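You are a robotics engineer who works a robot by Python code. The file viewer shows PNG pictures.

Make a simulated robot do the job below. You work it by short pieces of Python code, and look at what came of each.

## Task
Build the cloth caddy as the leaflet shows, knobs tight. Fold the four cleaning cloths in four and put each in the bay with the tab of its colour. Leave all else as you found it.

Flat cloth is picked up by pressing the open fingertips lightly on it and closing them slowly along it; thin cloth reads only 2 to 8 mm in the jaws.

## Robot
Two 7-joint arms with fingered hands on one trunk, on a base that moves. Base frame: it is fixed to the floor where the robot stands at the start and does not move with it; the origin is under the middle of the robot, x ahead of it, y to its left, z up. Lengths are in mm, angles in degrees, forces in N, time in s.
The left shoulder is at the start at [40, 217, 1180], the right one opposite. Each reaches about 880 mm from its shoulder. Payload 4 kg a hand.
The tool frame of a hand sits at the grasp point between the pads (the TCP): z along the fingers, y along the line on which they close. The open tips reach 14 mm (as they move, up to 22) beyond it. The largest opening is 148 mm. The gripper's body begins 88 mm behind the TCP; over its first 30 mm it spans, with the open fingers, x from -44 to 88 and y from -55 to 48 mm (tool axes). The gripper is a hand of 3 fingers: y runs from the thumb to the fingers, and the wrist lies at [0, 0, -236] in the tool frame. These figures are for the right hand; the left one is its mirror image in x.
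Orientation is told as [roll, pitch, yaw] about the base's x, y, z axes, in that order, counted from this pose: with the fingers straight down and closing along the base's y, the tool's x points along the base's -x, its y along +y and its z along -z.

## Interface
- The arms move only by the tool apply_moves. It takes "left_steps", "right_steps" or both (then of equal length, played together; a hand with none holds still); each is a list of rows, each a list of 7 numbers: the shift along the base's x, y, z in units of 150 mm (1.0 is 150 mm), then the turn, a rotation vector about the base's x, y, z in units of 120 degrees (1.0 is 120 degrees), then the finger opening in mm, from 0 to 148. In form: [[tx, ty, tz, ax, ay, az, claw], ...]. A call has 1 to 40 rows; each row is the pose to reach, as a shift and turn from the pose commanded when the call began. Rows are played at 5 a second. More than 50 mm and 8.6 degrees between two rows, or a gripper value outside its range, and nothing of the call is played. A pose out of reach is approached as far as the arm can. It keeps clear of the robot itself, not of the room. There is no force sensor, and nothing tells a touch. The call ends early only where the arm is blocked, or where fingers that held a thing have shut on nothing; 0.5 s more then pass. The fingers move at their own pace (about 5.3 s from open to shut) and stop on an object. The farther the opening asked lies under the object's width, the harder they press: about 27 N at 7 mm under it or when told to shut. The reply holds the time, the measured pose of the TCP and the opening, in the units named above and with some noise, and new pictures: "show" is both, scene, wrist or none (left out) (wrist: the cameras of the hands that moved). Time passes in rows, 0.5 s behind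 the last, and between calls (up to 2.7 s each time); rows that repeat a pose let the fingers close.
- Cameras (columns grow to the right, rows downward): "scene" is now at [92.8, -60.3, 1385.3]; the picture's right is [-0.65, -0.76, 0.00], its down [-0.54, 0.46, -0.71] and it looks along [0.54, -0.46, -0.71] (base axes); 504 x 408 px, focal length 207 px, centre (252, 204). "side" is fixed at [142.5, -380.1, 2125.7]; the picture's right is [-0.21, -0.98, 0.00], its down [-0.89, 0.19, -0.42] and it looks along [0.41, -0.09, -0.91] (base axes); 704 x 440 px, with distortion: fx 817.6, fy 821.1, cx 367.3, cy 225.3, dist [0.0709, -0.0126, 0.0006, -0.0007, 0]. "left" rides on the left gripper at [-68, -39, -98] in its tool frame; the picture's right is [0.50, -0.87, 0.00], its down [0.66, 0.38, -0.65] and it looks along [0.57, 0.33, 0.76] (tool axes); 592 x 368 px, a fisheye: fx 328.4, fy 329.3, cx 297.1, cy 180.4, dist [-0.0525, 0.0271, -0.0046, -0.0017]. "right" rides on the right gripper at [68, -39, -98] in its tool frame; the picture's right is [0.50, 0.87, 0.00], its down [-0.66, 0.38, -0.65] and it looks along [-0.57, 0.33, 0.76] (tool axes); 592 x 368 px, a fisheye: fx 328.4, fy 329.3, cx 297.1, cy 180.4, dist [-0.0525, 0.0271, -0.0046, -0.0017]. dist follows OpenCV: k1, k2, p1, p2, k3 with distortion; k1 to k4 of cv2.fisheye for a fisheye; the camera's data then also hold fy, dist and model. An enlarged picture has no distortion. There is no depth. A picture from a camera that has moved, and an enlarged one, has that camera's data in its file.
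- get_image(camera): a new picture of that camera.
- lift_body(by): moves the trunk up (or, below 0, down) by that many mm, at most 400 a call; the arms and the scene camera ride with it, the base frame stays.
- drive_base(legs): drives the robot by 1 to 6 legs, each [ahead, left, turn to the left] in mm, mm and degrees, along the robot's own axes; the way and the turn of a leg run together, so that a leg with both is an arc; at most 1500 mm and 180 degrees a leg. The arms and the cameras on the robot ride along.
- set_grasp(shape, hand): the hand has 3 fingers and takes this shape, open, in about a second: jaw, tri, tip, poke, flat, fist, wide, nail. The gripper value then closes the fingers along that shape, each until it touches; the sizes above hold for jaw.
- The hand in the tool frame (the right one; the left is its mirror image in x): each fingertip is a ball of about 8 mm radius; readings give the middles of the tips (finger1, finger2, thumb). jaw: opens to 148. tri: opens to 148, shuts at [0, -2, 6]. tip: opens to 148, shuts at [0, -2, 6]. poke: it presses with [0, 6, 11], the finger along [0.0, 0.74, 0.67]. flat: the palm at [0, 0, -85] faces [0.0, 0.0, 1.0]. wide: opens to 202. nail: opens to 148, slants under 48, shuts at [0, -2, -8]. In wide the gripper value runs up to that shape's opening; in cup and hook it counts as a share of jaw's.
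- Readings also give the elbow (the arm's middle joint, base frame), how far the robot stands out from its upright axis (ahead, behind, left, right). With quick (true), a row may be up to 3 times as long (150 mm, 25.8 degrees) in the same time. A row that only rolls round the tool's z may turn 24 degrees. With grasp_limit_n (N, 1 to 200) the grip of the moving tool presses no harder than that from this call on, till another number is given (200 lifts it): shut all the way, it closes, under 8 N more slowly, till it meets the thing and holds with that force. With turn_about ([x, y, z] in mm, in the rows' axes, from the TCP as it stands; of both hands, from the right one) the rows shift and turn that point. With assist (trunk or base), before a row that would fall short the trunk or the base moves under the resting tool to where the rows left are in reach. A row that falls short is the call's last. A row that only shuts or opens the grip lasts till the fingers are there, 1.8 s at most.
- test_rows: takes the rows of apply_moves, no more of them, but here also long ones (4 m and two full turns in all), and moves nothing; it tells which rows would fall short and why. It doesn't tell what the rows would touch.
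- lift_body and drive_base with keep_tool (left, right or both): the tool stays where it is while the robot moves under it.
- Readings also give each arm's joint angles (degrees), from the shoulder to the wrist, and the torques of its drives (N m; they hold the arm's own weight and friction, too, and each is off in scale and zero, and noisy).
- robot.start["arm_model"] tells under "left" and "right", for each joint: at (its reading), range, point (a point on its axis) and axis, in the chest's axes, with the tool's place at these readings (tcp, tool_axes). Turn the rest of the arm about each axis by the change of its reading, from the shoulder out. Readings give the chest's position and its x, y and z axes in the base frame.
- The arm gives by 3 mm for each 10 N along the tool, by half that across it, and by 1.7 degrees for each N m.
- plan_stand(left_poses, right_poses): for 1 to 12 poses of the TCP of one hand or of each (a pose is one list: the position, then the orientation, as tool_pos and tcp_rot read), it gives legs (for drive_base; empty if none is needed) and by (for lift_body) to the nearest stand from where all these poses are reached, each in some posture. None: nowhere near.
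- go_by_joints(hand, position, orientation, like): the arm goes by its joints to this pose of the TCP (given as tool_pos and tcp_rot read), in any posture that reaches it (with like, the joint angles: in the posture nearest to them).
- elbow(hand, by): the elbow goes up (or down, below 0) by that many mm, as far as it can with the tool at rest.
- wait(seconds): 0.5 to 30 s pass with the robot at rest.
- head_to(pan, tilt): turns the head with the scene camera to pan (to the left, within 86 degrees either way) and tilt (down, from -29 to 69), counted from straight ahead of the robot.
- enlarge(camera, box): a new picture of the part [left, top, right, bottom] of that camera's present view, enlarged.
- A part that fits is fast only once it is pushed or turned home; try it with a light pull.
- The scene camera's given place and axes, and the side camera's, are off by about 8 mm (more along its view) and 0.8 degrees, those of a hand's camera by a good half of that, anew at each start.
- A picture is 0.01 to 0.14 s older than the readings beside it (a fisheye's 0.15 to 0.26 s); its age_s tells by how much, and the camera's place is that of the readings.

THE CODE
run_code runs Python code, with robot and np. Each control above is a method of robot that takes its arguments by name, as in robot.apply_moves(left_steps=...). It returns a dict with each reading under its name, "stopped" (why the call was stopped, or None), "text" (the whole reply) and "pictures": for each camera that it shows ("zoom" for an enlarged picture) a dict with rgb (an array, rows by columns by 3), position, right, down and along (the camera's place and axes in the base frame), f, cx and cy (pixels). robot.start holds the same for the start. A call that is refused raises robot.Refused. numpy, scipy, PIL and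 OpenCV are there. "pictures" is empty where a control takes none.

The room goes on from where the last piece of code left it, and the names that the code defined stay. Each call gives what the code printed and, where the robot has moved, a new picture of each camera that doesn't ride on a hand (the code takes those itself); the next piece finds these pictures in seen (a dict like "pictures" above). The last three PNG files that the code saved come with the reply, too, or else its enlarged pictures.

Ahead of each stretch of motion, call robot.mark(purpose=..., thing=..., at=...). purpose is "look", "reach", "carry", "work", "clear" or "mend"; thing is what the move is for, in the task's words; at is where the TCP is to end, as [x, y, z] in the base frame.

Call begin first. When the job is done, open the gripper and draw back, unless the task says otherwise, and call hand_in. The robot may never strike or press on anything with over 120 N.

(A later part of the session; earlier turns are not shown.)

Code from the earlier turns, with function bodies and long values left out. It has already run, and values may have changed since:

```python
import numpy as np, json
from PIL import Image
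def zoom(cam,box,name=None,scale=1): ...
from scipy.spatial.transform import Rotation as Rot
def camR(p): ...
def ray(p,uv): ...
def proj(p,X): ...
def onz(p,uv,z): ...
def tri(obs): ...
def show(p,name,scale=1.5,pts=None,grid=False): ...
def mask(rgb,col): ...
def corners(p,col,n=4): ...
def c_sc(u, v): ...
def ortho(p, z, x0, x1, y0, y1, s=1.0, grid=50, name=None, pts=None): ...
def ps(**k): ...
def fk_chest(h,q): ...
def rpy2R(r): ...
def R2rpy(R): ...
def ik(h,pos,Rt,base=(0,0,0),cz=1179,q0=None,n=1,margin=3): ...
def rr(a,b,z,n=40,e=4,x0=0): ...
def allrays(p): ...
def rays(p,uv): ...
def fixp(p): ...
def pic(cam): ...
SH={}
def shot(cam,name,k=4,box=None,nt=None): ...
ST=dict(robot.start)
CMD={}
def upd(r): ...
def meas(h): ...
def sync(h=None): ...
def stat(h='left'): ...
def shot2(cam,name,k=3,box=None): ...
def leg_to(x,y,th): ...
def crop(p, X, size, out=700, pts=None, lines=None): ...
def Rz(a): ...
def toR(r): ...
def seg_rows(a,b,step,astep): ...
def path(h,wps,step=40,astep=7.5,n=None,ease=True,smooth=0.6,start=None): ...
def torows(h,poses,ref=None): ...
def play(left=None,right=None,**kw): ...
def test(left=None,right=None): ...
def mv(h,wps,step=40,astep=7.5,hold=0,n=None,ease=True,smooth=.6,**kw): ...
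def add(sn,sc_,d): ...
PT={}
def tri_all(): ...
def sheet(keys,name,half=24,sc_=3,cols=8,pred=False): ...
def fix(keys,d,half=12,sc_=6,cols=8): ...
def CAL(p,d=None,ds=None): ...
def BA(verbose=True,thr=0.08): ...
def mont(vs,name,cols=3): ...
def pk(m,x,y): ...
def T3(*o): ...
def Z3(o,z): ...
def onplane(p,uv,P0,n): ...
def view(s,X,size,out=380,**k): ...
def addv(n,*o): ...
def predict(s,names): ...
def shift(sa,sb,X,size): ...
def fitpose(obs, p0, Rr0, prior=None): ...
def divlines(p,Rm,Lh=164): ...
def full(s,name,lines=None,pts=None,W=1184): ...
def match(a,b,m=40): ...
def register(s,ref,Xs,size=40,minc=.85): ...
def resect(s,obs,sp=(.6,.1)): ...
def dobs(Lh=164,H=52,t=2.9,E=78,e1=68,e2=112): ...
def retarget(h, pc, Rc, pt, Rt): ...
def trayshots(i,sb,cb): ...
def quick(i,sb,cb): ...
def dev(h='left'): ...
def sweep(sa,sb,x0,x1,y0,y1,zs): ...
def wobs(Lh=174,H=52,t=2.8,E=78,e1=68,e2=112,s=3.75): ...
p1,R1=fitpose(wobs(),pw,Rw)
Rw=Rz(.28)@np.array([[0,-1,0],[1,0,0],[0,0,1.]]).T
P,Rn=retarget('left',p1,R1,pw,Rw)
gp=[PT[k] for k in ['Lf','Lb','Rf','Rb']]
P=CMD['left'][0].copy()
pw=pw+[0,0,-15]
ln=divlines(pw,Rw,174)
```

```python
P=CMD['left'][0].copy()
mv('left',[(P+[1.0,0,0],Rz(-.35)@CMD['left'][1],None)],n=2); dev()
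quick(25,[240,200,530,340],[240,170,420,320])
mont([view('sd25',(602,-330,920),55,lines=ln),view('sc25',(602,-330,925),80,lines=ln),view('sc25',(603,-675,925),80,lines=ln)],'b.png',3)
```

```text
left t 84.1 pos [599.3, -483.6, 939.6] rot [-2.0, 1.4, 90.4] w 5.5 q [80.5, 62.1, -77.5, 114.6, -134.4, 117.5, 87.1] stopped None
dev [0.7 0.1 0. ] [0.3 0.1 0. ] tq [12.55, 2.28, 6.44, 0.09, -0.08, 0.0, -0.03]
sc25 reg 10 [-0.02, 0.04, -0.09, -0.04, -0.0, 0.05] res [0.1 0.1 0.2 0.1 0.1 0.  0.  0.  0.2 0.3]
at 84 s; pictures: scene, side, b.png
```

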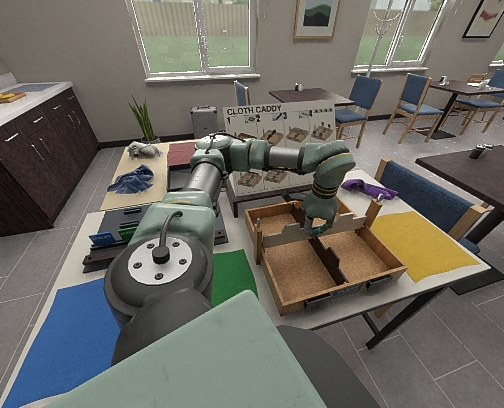

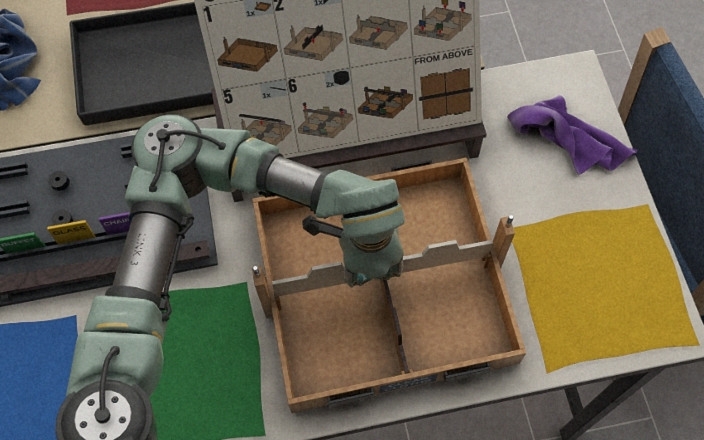

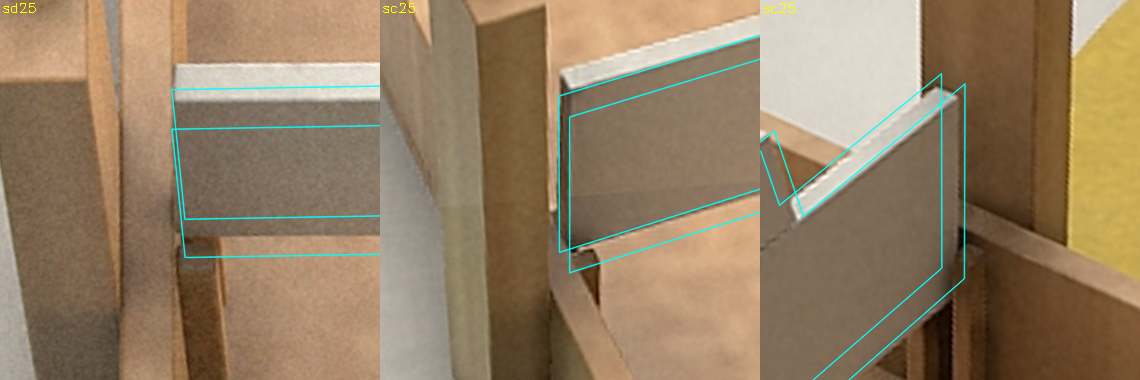

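```python
c0=np.array([602.5,-502.6,902.]); dR=Rot.from_euler('x',-1.8,degrees=True).as_matrix()
P=c0+dR@(CMD['left'][0]-c0)+[0,-.6,-8]
mv('left',[(P,dR@CMD['left'][1],None,3)]); dev()
pw=np.array([602.5,-502.6,894.]); ln=divlines(pw,Rw,174)
quick(26,[240,200,530,340],[240,170,420,320])
mont([view('sd26',(602,-330,920),55,lines=ln),view('sc26',(602,-330,925),80,lines=ln),view('sc26',(603,-675,925),80,lines=ln),view('sd26',(603,-675,920),55,lines=ln),view('sc26',(602,-502,910),70,lines=ln)],'b.png',3)
```

```text
left t 85.5 pos [599.3, -482.9, 930.9] rot [-2.2, 3.6, 90.4] w 5.5 q [78.2, 63.2, -76.4, 116.4, -135.2, 114.4, 89.3] stopped None
dev [ 0.7  0.3 -0. ] [-0.1 -0.1  0. ] tq [11.79, 3.27, 7.02, 0.57, -0.31, -0.2, -0.05]
sc26 reg 9 [0.11, 0.11, -0.0, -0.05, 0.02, 0.04] res [0.  0.  0.1 0.1 0.1 0.1 0.  0.1 0.2]
at 86 s; pictures: scene, side, b.png
```

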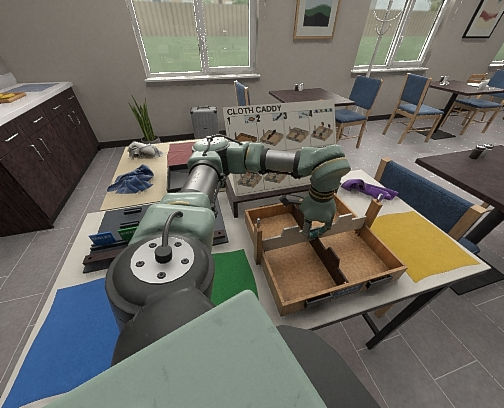

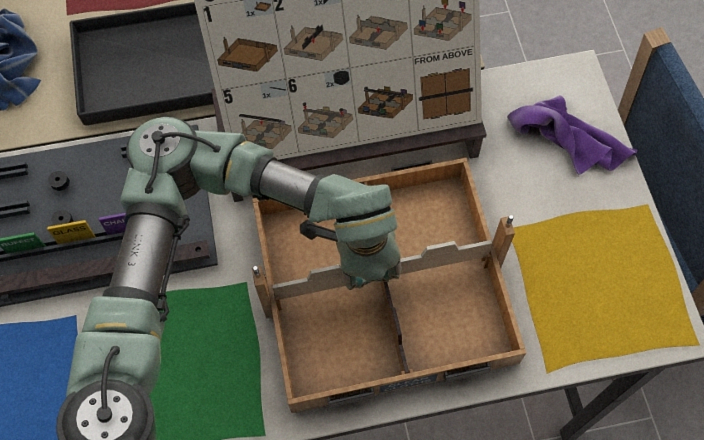

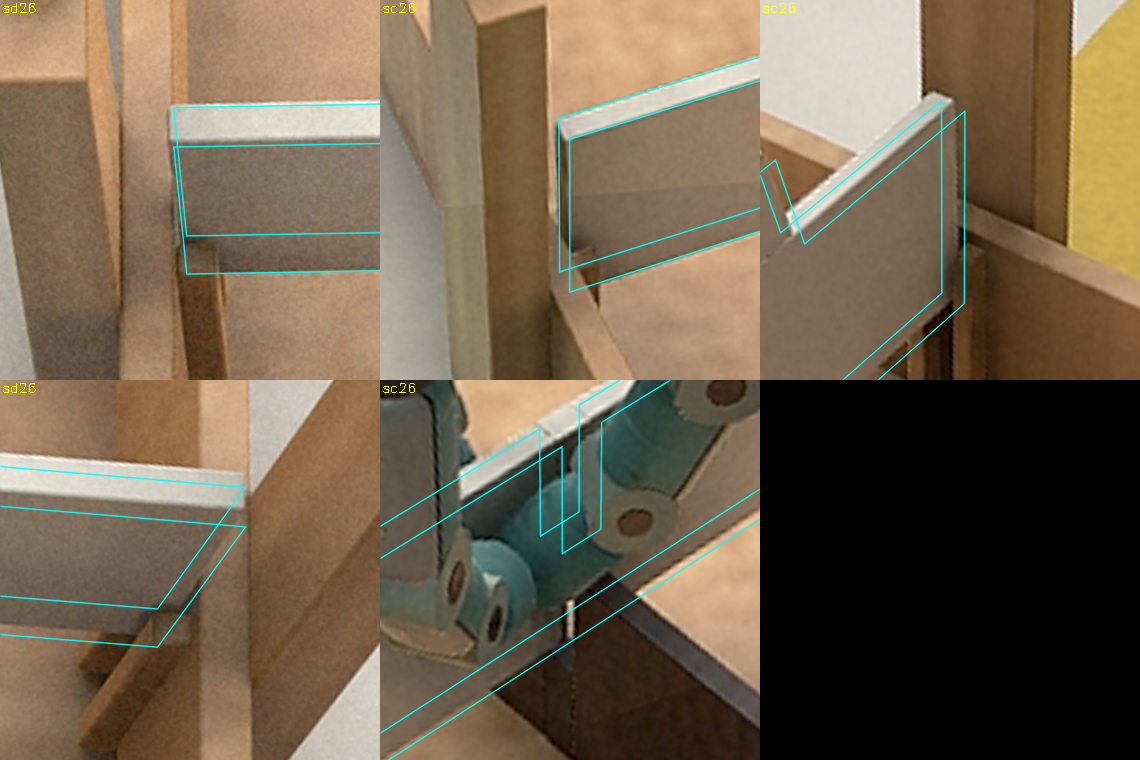

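```python
c0=np.array([602.5,-502.6,896.]); dR=Rot.from_euler('x',0.4,degrees=True).as_matrix()
P=c0+dR@(CMD['left'][0]-c0)+[-.6,-.7,-13]
mv('left',[(P,dR@CMD['left'][1],None,4)]); dev()
pw=np.array([602.5,-502.6,883.]); ln=divlines(pw,Rw,174)
quick(27,[240,200,530,340],[240,170,420,320])
mont([view('sc27',(602,-330,915),80,lines=ln),view('sc27',(603,-675,915),80,lines=ln),view('sc27',(602,-502,900),70,lines=ln)],'b.png',3)
```

```text
left t 87.0 pos [598.6, -484.1, 918.3] rot [-2.3, 3.0, 90.5] w 5.2 q [78.2, 62.7, -78.4, 115.8, -135.1, 112.5, 90.4] stopped None
dev [0.6 0.  0.2] [ 0.1 -0.2  0.1] tq [12.23, 2.21, 5.92, 0.37, -0.06, -0.16, 0.02]
sc27 reg 9 [0.12, 0.18, 0.02, -0.05, 0.01, 0.04] res [0.1 0.1 0.1 0.1 0.1 0.  0.  0.1 0.2]
at 87 s; pictures: scene, side, b.png
```

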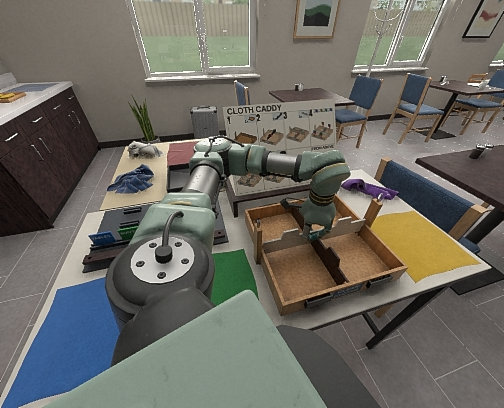

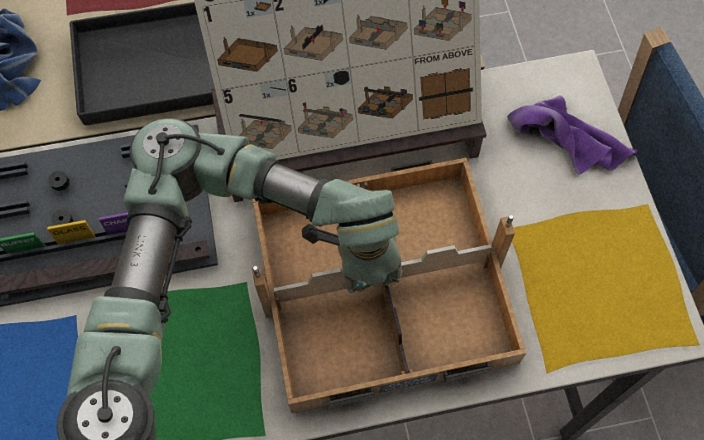

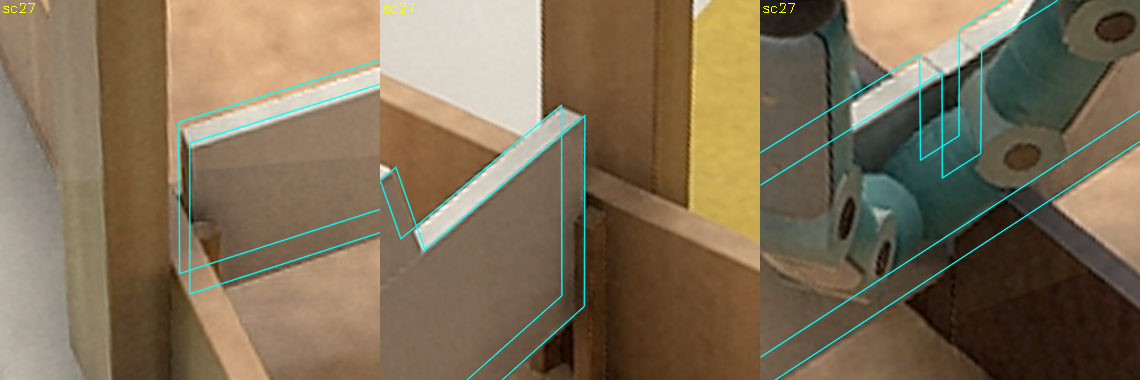

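```python
robot.mark(purpose='clear',thing='white divider',at=[599,-480,960])
P,Rn,_=CMD['left']
play(left=[[P+[0,.5,2],Rn,12],[P+[0,1.5,5],Rn,18],[P+[0,2,10],Rn,24],[P+[0,2,22],Rn,28],[P+[0,2,38],Rn,30]]); stat()
pw=np.array([602.5,-502.6,860.5]); ln=divlines(pw,Rw,174)
quick(28,[240,200,530,340],[240,170,420,320]); shot2('left','L28',3)
mont([view('sc28',(602,-330,905),80,lines=ln),view('sc28',(603,-675,900),80,lines=ln),view('sc28',(602,-502,895),70),view('L28',(602,-502,900),60),view('L28',(603,-675,900),70),view('sd28',(602,-330,915),45)],'b.png',3)
```

```text
left t 88.8 pos [598.2, -481.6, 955.9] rot [-2.3, 3.1, 90.4] w 30.0 q [83.2, 63.1, -77.8, 116.4, -133.5, 117.8, 87.9] stopped None
sc28 reg 10 [0.19, 0.14, -0.02, -0.05, 0.01, 0.04] res [0.  0.1 0.1 0.  0.2 0.  0.  0.  0.1 0.2]
at 89 s; pictures: scene, side, b.png
```

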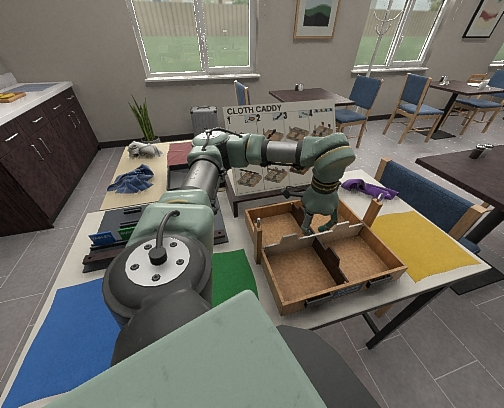

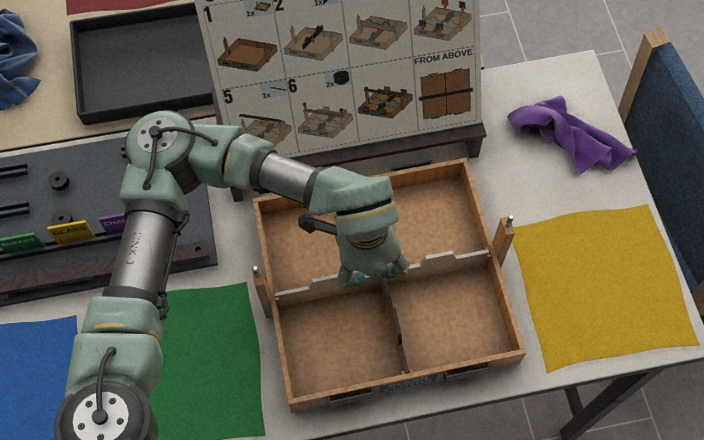

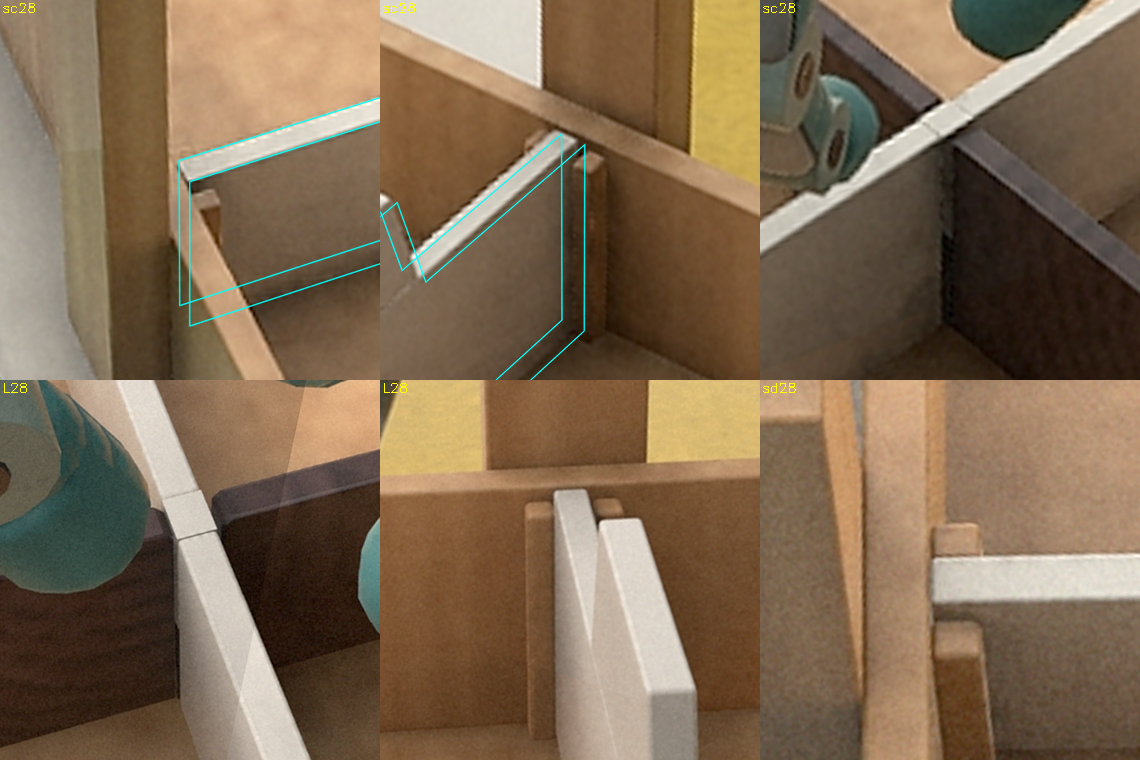

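```python
mont([view('sd20',(785,-5,905),260,(1140,330),up=[1,0,0]),view('L20',(783,40,905),260,(1140,330),up=[1,0,0]),view('L8',(783,20,905),330,(1140,330),up=[1,0,0])],'a.png',1)
mont([view('scene2',(783,90,900),200,(570,330)),view('sc20',(783,-40,900),200,(570,330))],'b.png',2)
```

```text
at 89 s; pictures: a.png, b.png
```

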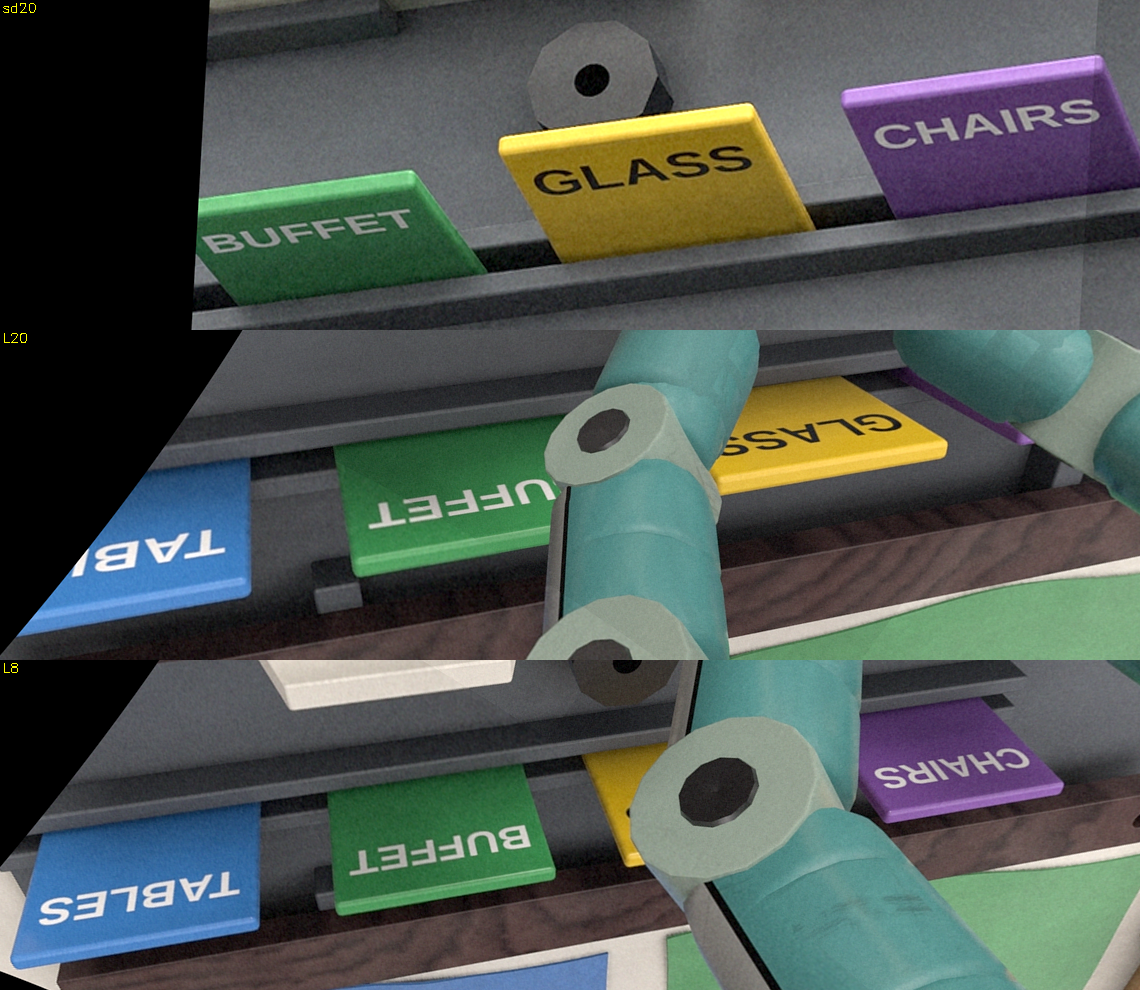

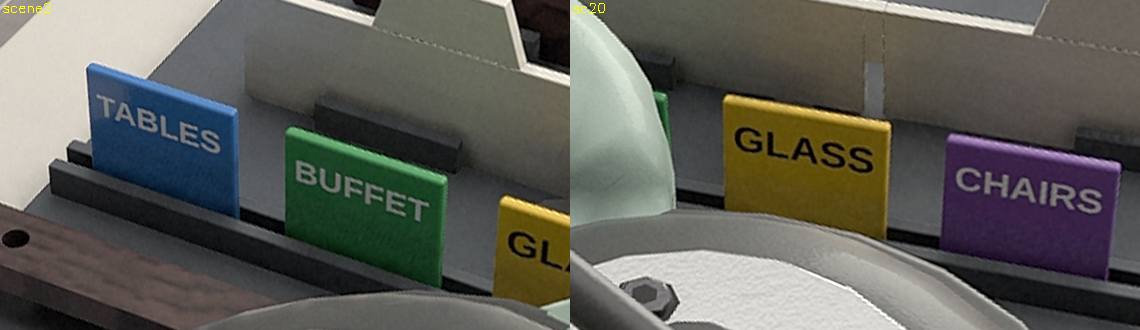

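```python
print('blue',T3(('a',14,961),('b',90,66)),T3(('a',259,924),('a',250,590),('b',238,109)))
print('green',T3(('a',337,909),('a',354,568),('b',288,129)),T3(('a',555,874),('b',446,174),('a',414,177)))
print('yellow',T3(('a',499,146),('b',724,97)),T3(('a',753,111),('b',891,124),('a',947,450)))
print('purple',T3(('a',842,98),('b',949,137)),T3(('a',1103,63),('b',1121,163)))
for n in ['hB1','hB2','hG1','hG2','hY1','hY2','hP1','hP2','FLt','FRt','BLt','BRt']: print(n,PT[n])
for n in ['FLt','FRt','BLt','BRt']: print(n,shift('side2','sd20',PT[n],40))
im=[ortho(CAL(SH['side2']),907.5,408,443,-455,-372,12,5),ortho(CAL(SH['R0']),907.5,408,443,-455,-372,12,5)]
Image.fromarray(np.clip(np.vstack(im)*1.5,0,255).astype(np.uint8)).save('a.png')
mont([view('L5',(783,-90,890),90,(570,400)),view('R0',(424,-412,895),60,(570,400),up=[0,0,1])],'b.png',2)
```

```text
blue (array([780.6, 167.5, 918.3]), [0.5, 0.5]) (array([781.7, 108.4, 919.6]), [1.6, 1.9, 0.9])
green (array([781.2,  88.4, 918.3]), [1.8, 2.0, 0.7]) (array([779.9,  27.7, 920.8]), [0.4, 0.9, 1.0])
yellow (array([784.8,   7.7, 918.9]), [0.2, 0.2]) (array([786.2, -51.6, 917.5]), [0.6, 1.1, 0.7])
purple (array([785.2, -72.8, 918.5]), [0.1, 0.1]) (array([ 783.1, -132.8,  922.3]), [0.2, 0.2])
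hB1 [ 418.4 -378.9  907.4]
hB2 [ 419.  -448.5  907.2]
hG1 [ 420.1 -559.7  903.3]
hG2 [ 420.3 -629.   907.7]
hY1 [ 785.4 -376.9  907.1]
hY2 [ 785.7 -446.7  907.3]
hP1 [ 786.4 -557.1  907.5]
hP2 [ 786.6 -626.8  907.9]
FLt [ 428.8 -320.7  911.7]
FRt [ 430.9 -686.5  914. ]
BLt [ 774.7 -319.   911.5]
BRt [ 777.  -685.3  912.6]
FLt [-0.03, 0.01, 0.99]
FRt [0.06, -0.0, 0.99]
BLt [0.01, 0.09, 0.99]
BRt [-0.03, 0.0, 1.0]
at 89 s; pictures: a.png, b.png
```

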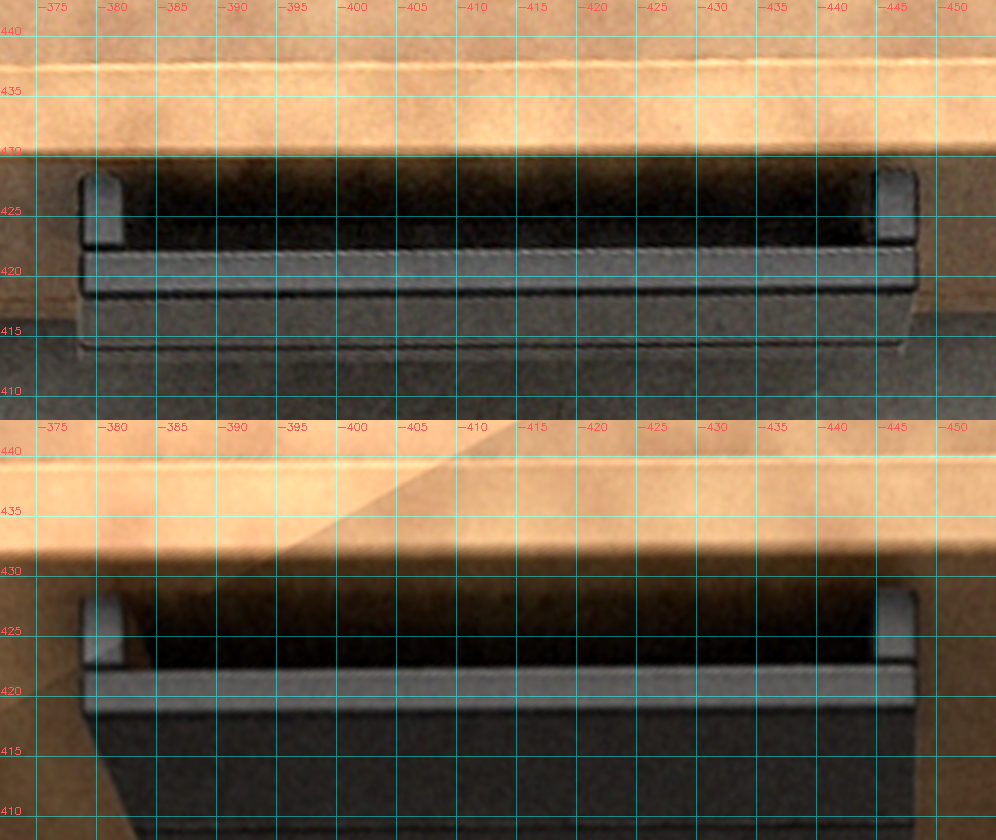

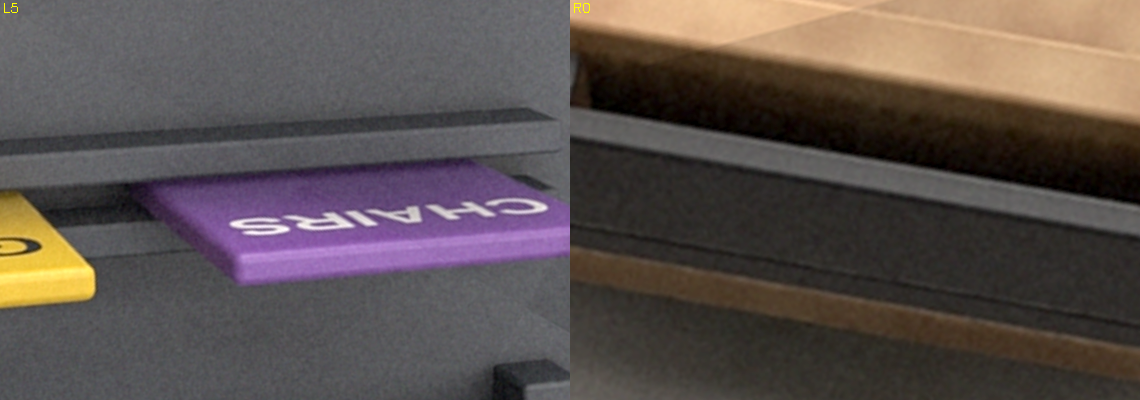

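```python
robot.mark(purpose='reach',thing='blue tab',at=[778,138,908])
pa=path('left',[((640,-470,990),90,28),((705,-350,1005),90,28),((735,-150,1005),90,28),((778,130,975),90,28),((778,138,945),90,28)],step=42)
test(left=pa+path('left',[((778,138,908),90,28),((778,138,990),90,28),((720,-150,1005),90,28),((690,-380,1005),90,28),((560,-420,1005),90,28),((422,-413.6,980),90,28),((422,-413.6,937),90,28)],start=pa[-1]))
Image.new('RGB',(8,8)).save('t.png')
```

```text
test: left hand would fall short: row 18 (row 18: joint 2, 5 at its end (1 is at the shoulder); short by 18.0 mm and 0.0 degrees; another posture of the arm reaches the last pose; with assist the robot looks for a place from which the rows are in reach)
left fingertips at the last pose, as now bent (base frame): [[410.0, -394.0, 931.0], [411.0, -433.0, 931.0], [445.0, -414.0, 931.0]]
at 89 s; pictures: scene, side, t.png
```

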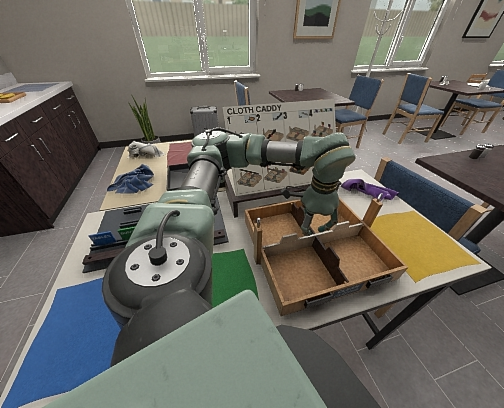

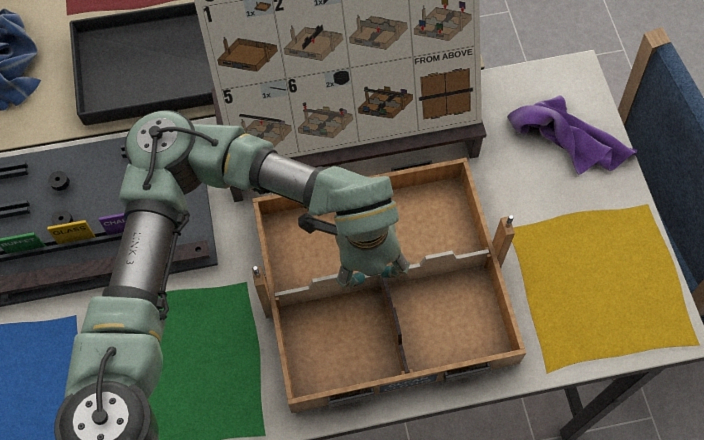

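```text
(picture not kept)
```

```python
def Rx(a): return Rot.from_euler('x',a,degrees=True).as_matrix()
def Ry(a): return Rot.from_euler('y',a,degrees=True).as_matrix()
Rb_=Rx(12)@toR(90)
pa=path('left',[((640,-470,990),90,28),((705,-350,1005),90,28),((735,-150,1005),Rx(4)@toR(90),28),((778,125,975),Rb_,28),((778,131,945),Rb_,28)],step=42)
test(left=pa+path('left',[((778,137,908),Rb_,28),((778,137,990),Rb_,28),((720,-150,1005),Rb_,28),((690,-380,1005),Rb_,28),((560,-420,1005),Rb_,28),((422,-413.6,980),Rb_,28),((422,-413.6,937),Rb_,28)],start=pa[-1]))
Image.new('RGB',(8,8)).save('t.png')
r=robot.test_rows(left_steps=torows('left',pa))
if 'every row' in r['text']:
    play(left=pa); stat(); shot2('left','L29',3)
    def boxlines(p,Rm,sx,sy,sz,z0=0):
        c=lambda i,j,k: p+Rm@[i*sx/2,j*sy/2,z0+k*sz]
        E=[((i,j,0),(i,j,1)) for i in (-1,1) for j in (-1,1)]+[((-1,j,k),(1,j,k)) for j in (-1,1) for k in (0,1)]+[((i,-1,k),(i,1,k)) for i in (-1,1) for k in (0,1)]
        return [np.linspace(c(*a),c(*b),8) for a,b in E]
    Rt0=np.array([[0,-1,0],[1,0,0],[0,0,1.]]).T
    full('L29','a.png',boxlines(np.array([781,138,859.]),Rt0,60,4,60)+boxlines(np.array([781,58,859.]),Rt0,60,4,60))
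```

```text
test: every row is in reach
left fingertips at the last pose, as now bent (base frame): [[410.0, -393.0, 935.0], [411.0, -431.0, 927.0], [445.0, -412.0, 931.0]]
left t 93.9 pos [778.9, 130.8, 944.8] rot [-0.1, -11.9, 90.0] w 28.2 q [85.9, 145.4, -91.1, 103.6, -134.4, 112.5, -4.1] stopped None
at 94 s; pictures: scene, side, t.png, a.png
```

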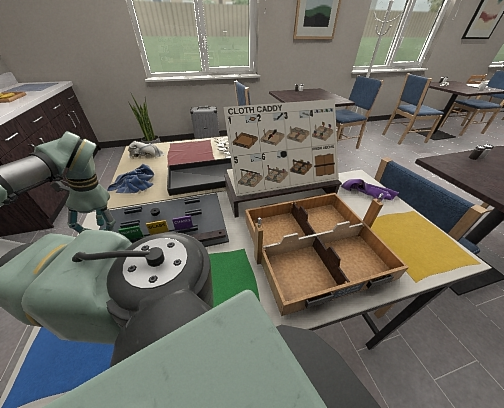

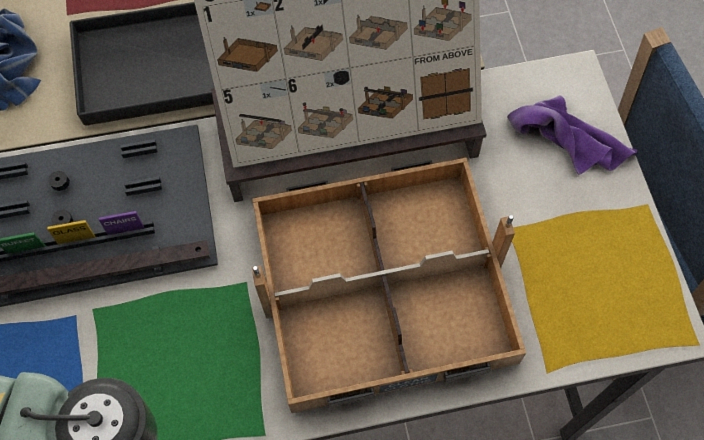

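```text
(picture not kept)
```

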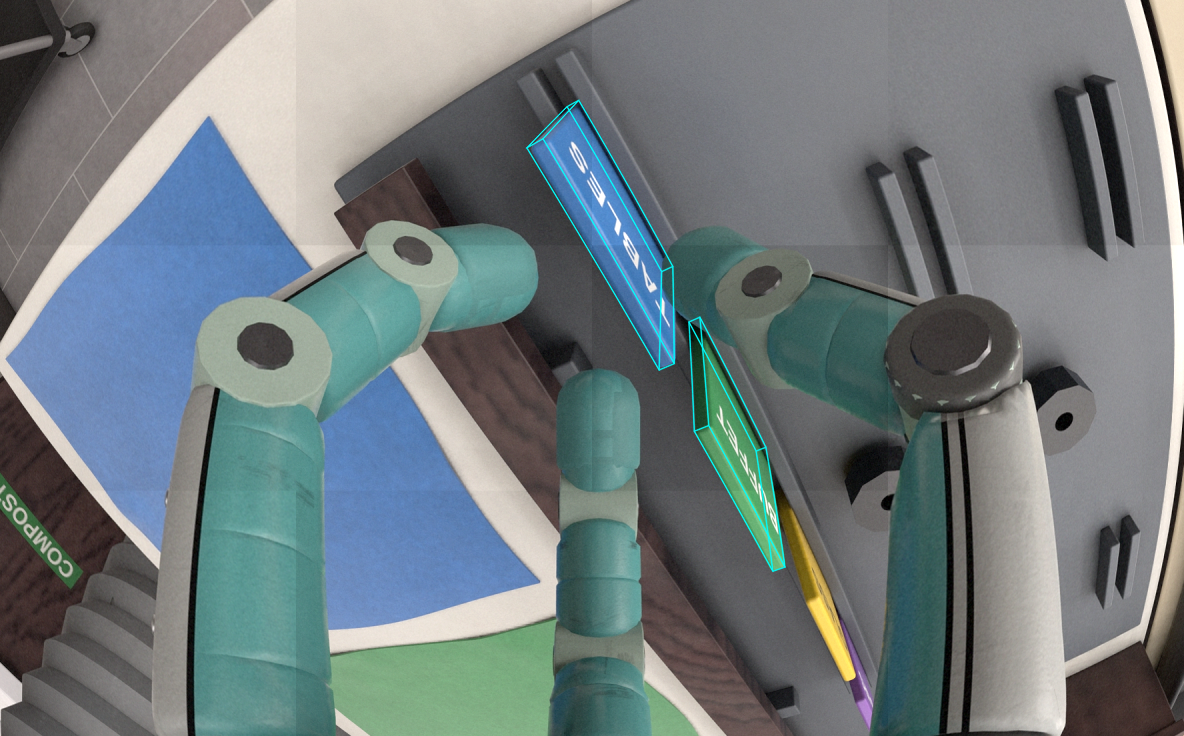

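```python
CMD['left'][0]=CMD['left'][0]+np.array([.5,0,-.2])
mv('left',[((778,137,907),Rb_,26)],step=16)
mv('left',[(None,None,0)],n=1,hold=2,grasp_limit_n=14); print(ST['left_fingertips'])
robot.mark(purpose='carry',thing='blue tab',at=[422,-414.6,937])
mv('left',[((778,137,925),None,None,10),((775,125,990),None,None,25),((715,-150,1005),None,None),((700,-370,1005),None,None),((620,-435,1003),None,None),((470,-420,995),None,None),((422,-414.6,985),Rz(.32)@Rb_,None,20),((422,-414.6,966),None,None,10)],step=34); print(ST['left_fingertips'])
trayshots(30,[280,330,420,430],[240,200,420,330])
Rt=Rz(.32)@Rt0; pt=np.array([425.6,-413.6,918.]); ln=boxlines(pt,Rt,60,4,60)
mont([view('sd30',(425,-413,935),100,lines=ln,up=[1,0,0]),view('sc30',(425,-413,935),110,lines=ln),view('L30',(425,-413,935),100,lines=ln)],'b.png',3)
```

```text
left t 95.4 pos [778.4, 137.0, 907.1] rot [-0.1, -11.9, 90.0] w 26.5 q [89.8, 145.5, -97.0, 102.6, -136.2, 108.4, -2.4] stopped None
left t 97.1 pos [778.1, 136.9, 906.8] rot [-0.1, -11.9, 90.0] w 4.5 q [89.8, 145.6, -97.0, 102.7, -136.2, 108.3, -2.3] stopped None
[[-6.1, 5.2, 4.9], [5.6, 5.4, 4.7], [1.0, -10.9, 6.0]]
STOPPED stopped in row 14 (left hand): the held thing left the tool; the commanded pose is now the measured one
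left t 100.4 pos [722.6, -116.2, 1003.0] rot [-0.1, -12.1, 90.1] w 0.0 q [81.2, 119.5, -73.3, 127.3, -133.3, 135.3, 32.5] stopped stopped in row 14 (left hand): the held thing left the tool; the commanded pose is now the measured one
[[-6.3, 4.0, 7.2], [6.7, 3.7, 6.7], [-0.7, -8.5, 6.8]]
sc30 reg 10 [0.37, -0.02, 0.17, -0.02, 0.03, 0.02] res [0.  0.2 0.  0.4 0.1 0.  0.  0.1 0.1 0. ]
at 101 s; pictures: scene, side, b.png
```

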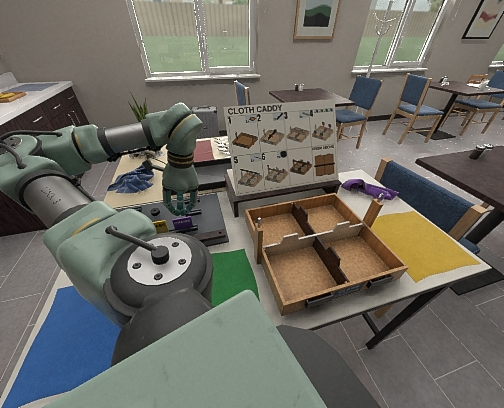

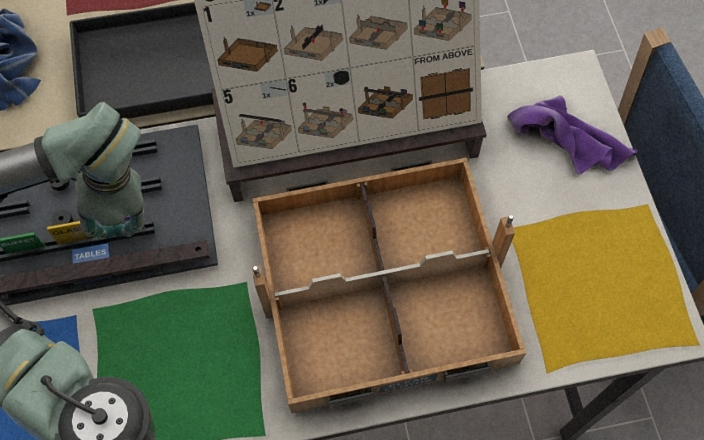

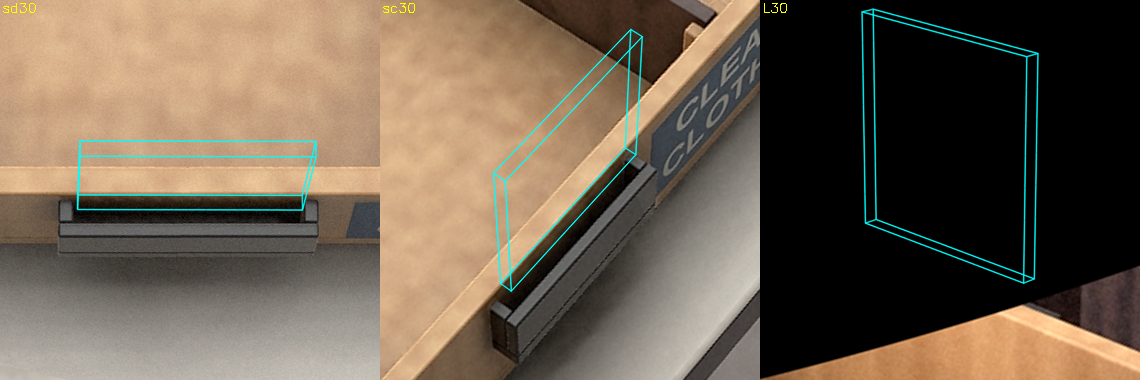

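```python
shot2('side','sd31',5,[20,190,220,310]); shot2('scene','sc31',5,[140,190,240,260]); register('sc31','sc20',[PT['barHR'],(697,-245,858),(972,-245,858),PT['BLt'],PT['sL'],PT['FLt'],PT['FRt']])
mont([view('sd31',(750,-45,880),140,570,up=[1,0,0]),view('sc31',(750,-45,880),160,570)],'a.png',2)
full('L30','b.png')
print(shift('sd20','sd31',PT['barHR'],50))
```

```text
sc31 reg 7 [0.04, 0.18, 0.15, -0.06, 0.01, 0.05] res [0.1 0.1 0.  0.1 0.2 0.2 0.2]
[0.08, 0.0, 0.99]
at 101 s; pictures: a.png, b.png
```

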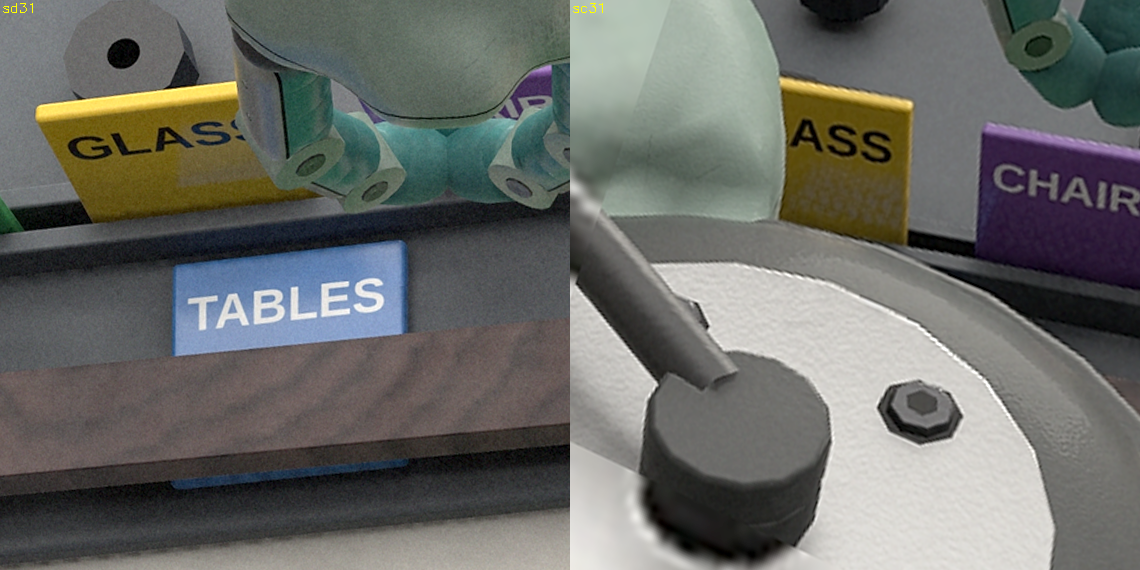

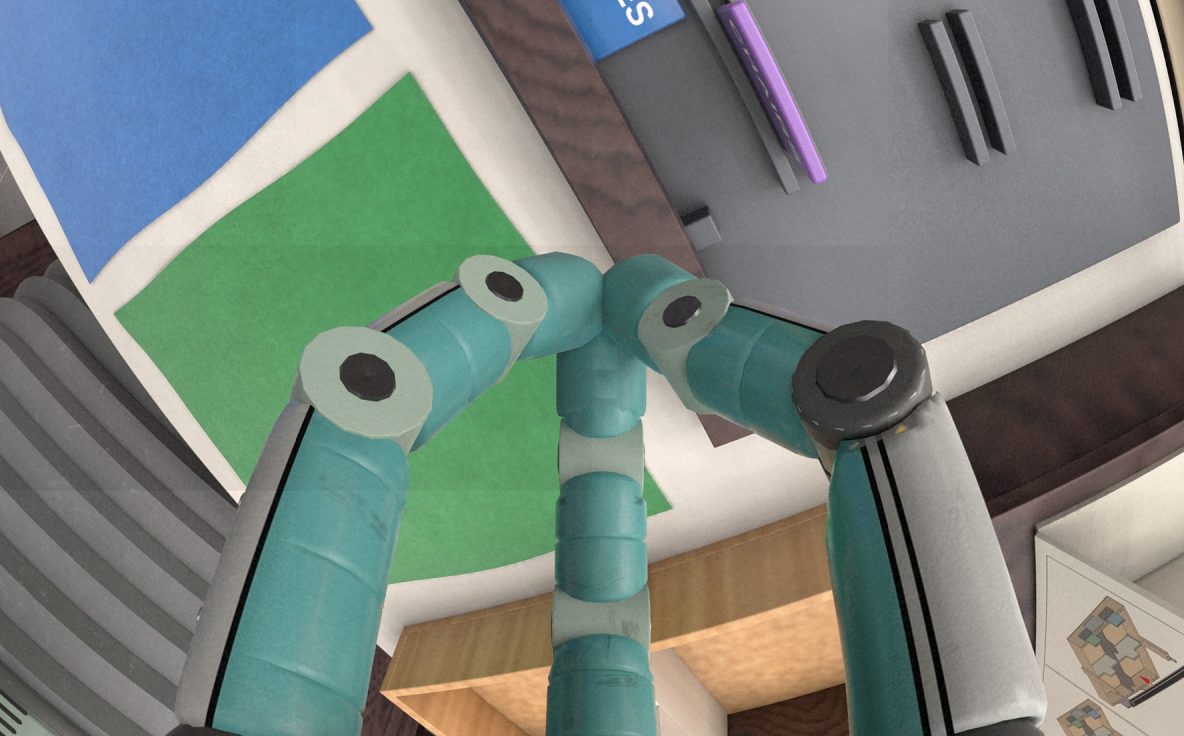

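```python
robot.mark(purpose='reach',thing='green tab',at=[778,57,907])
pa=path('left',[((775,40,975),Rb_,26),((778,51,940),Rb_,26,20),((778,57,905),Rb_,26,16)],step=36); pa=[[p,r_,26.] for p,r_,g in pa]
play(left=pa); stat()
mv('left',[(None,None,0)],n=1,hold=2,grasp_limit_n=20); print(ST['left_fingertips'])
robot.mark(purpose='carry',thing='green tab',at=[423.5,-595.3,935])
shot2('left','L32',3,[200,60,450,300])
mv('left',[((778,57,925),None,None,10),((776,50,980),None,None,18),((735,-100,985),None,None)],step=18); print(ST['left_fingertips'])
shot2('left','L33',3,[200,60,450,300])
Image.fromarray(np.hstack([SH['L32']['rgb'][150:900,600:1350],SH['L33']['rgb'][150:900,600:1350]])).resize((1100,550)).save('a.png')
```

```text
left t 103.2 pos [778.3, 57.0, 904.9] rot [-0.1, -12.1, 90.1] w 25.2 q [89.3, 138.6, -97.4, 110.6, -136.8, 111.1, 11.1] stopped None
left t 105.1 pos [778.3, 56.9, 904.7] rot [-0.2, -12.1, 90.1] w 3.0 q [89.3, 138.6, -97.4, 110.7, -136.8, 111.1, 11.1] stopped None
[[-4.8, 4.0, 4.7], [5.2, 5.0, 5.6], [0.8, -10.3, 6.1]]
left t 108.9 pos [734.9, -100.4, 985.3] rot [-0.1, -12.1, 90.1] w 3.0 q [81.5, 121.9, -77.4, 125.4, -132.8, 130.0, 31.4] stopped None
[[-4.8, 4.0, 4.7], [5.2, 5.0, 5.6], [0.8, -10.3, 6.1]]
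at 109 s; pictures: scene, side, a.png
```

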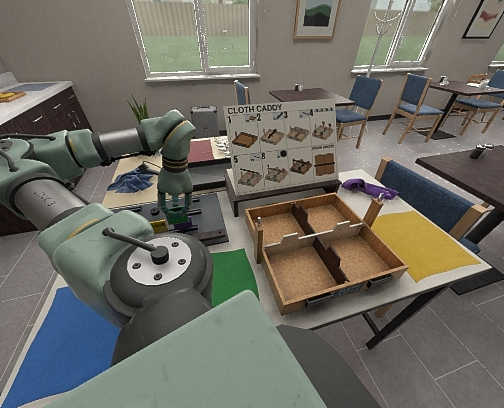

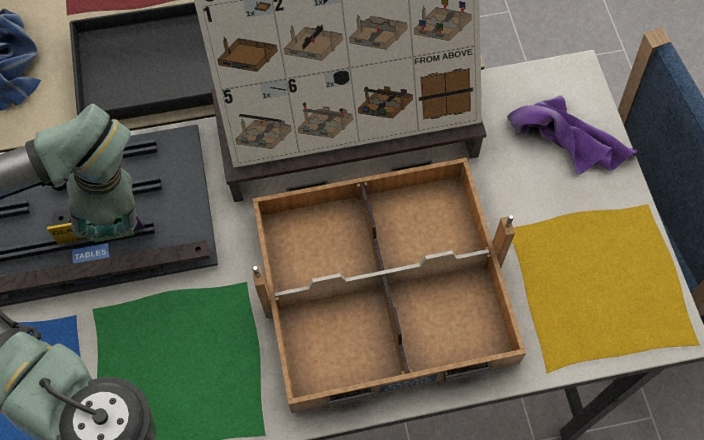

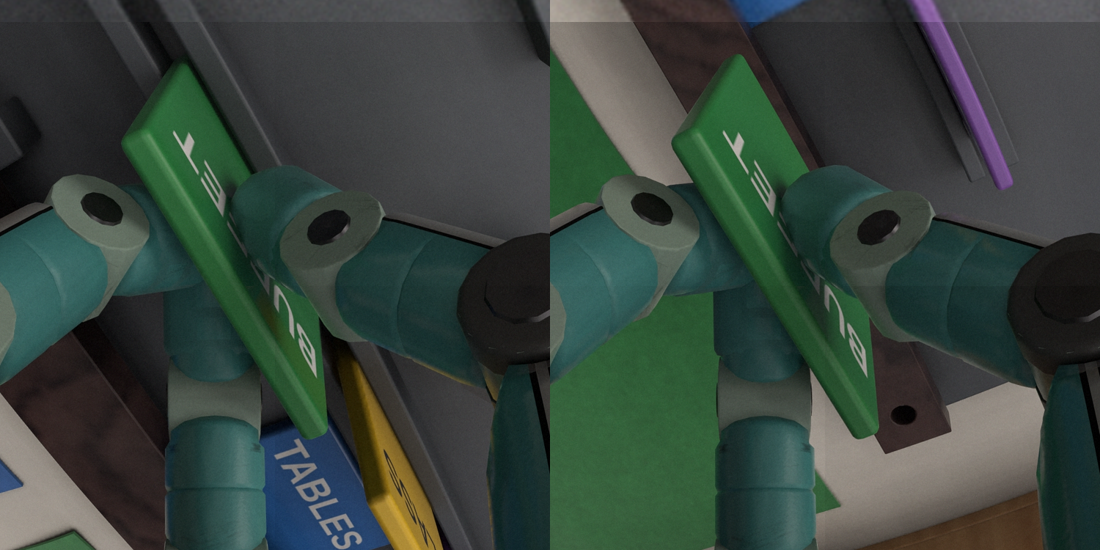

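```python
mv('left',[((705,-360,995),None,None),((630,-465,997),None,None),((470,-575,990),None,None),((423.5,-595.3,980),Rz(.32)@Rb_,None,16),((423.5,-595.3,963),None,None,10)],step=20); print(ST['left_fingertips'])
trayshots(34,[410,310,520,400],[240,200,420,330])
Rt=Rz(.32)@Rt0; pt=np.array([426.9,-594.3,917.]); ln=boxlines(pt,Rt,60,4,60)
mont([view('sd34',(425,-594,935),100,lines=ln,up=[1,0,0]),view('sc34',(425,-594,935),110,lines=ln),view('L34',(425,-594,935),100,lines=ln)],'b.png',3)
```

```text
left t 117.4 pos [423.6, -595.2, 962.9] rot [0.0, -12.0, 90.1] w 3.0 q [86.4, 25.4, -80.2, 86.2, -135.5, 135.0, 86.3] stopped None
[[-4.8, 4.0, 4.7], [5.2, 5.0, 5.6], [0.8, -10.3, 6.1]]
sc34 reg 5 [0.49, -0.14, -0.01, -0.02, 0.05, 0.04] res [0.1 0.2 0.  0.  0.3]
at 117 s; pictures: scene, side, b.png
```

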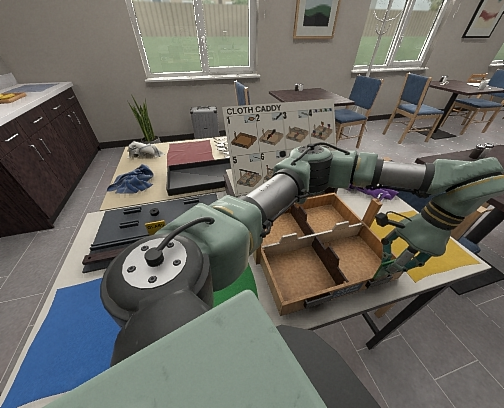

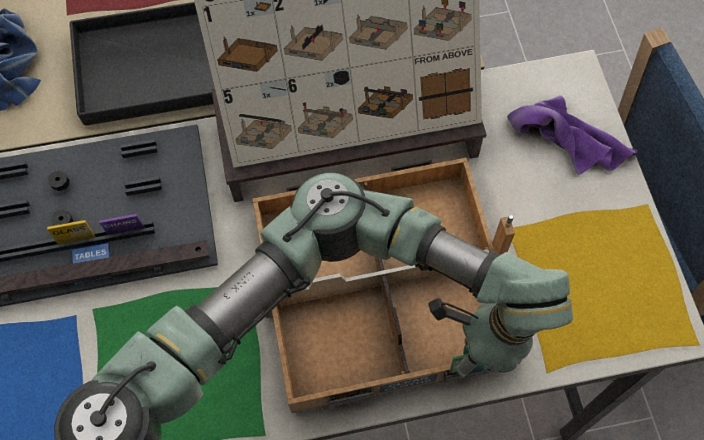

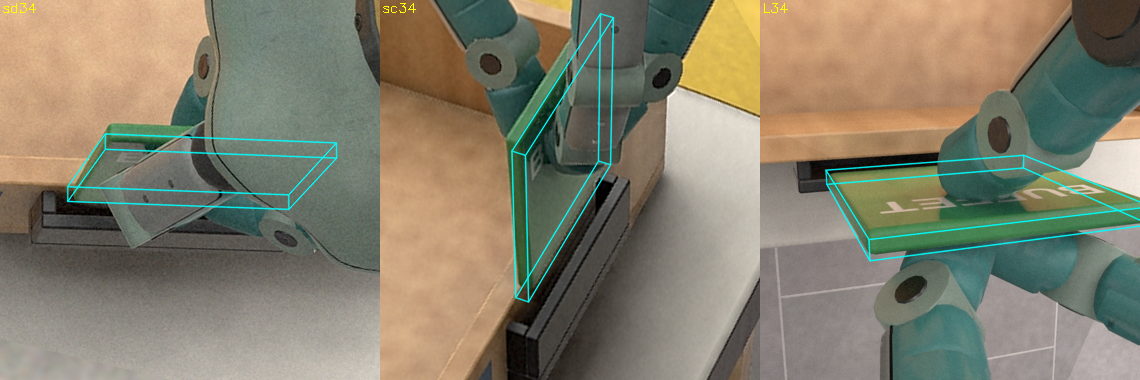

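```python
mont([view('sd34',(427,-566,945),40,(380,420),up=[1,0,0]),view('sc34',(427,-568,945),55,(380,420)),view('L34',(427,-590,945),85,(380,420),up=[0,1,0])],'b.png',3)
```

```text
at 117 s; pictures: b.png
```

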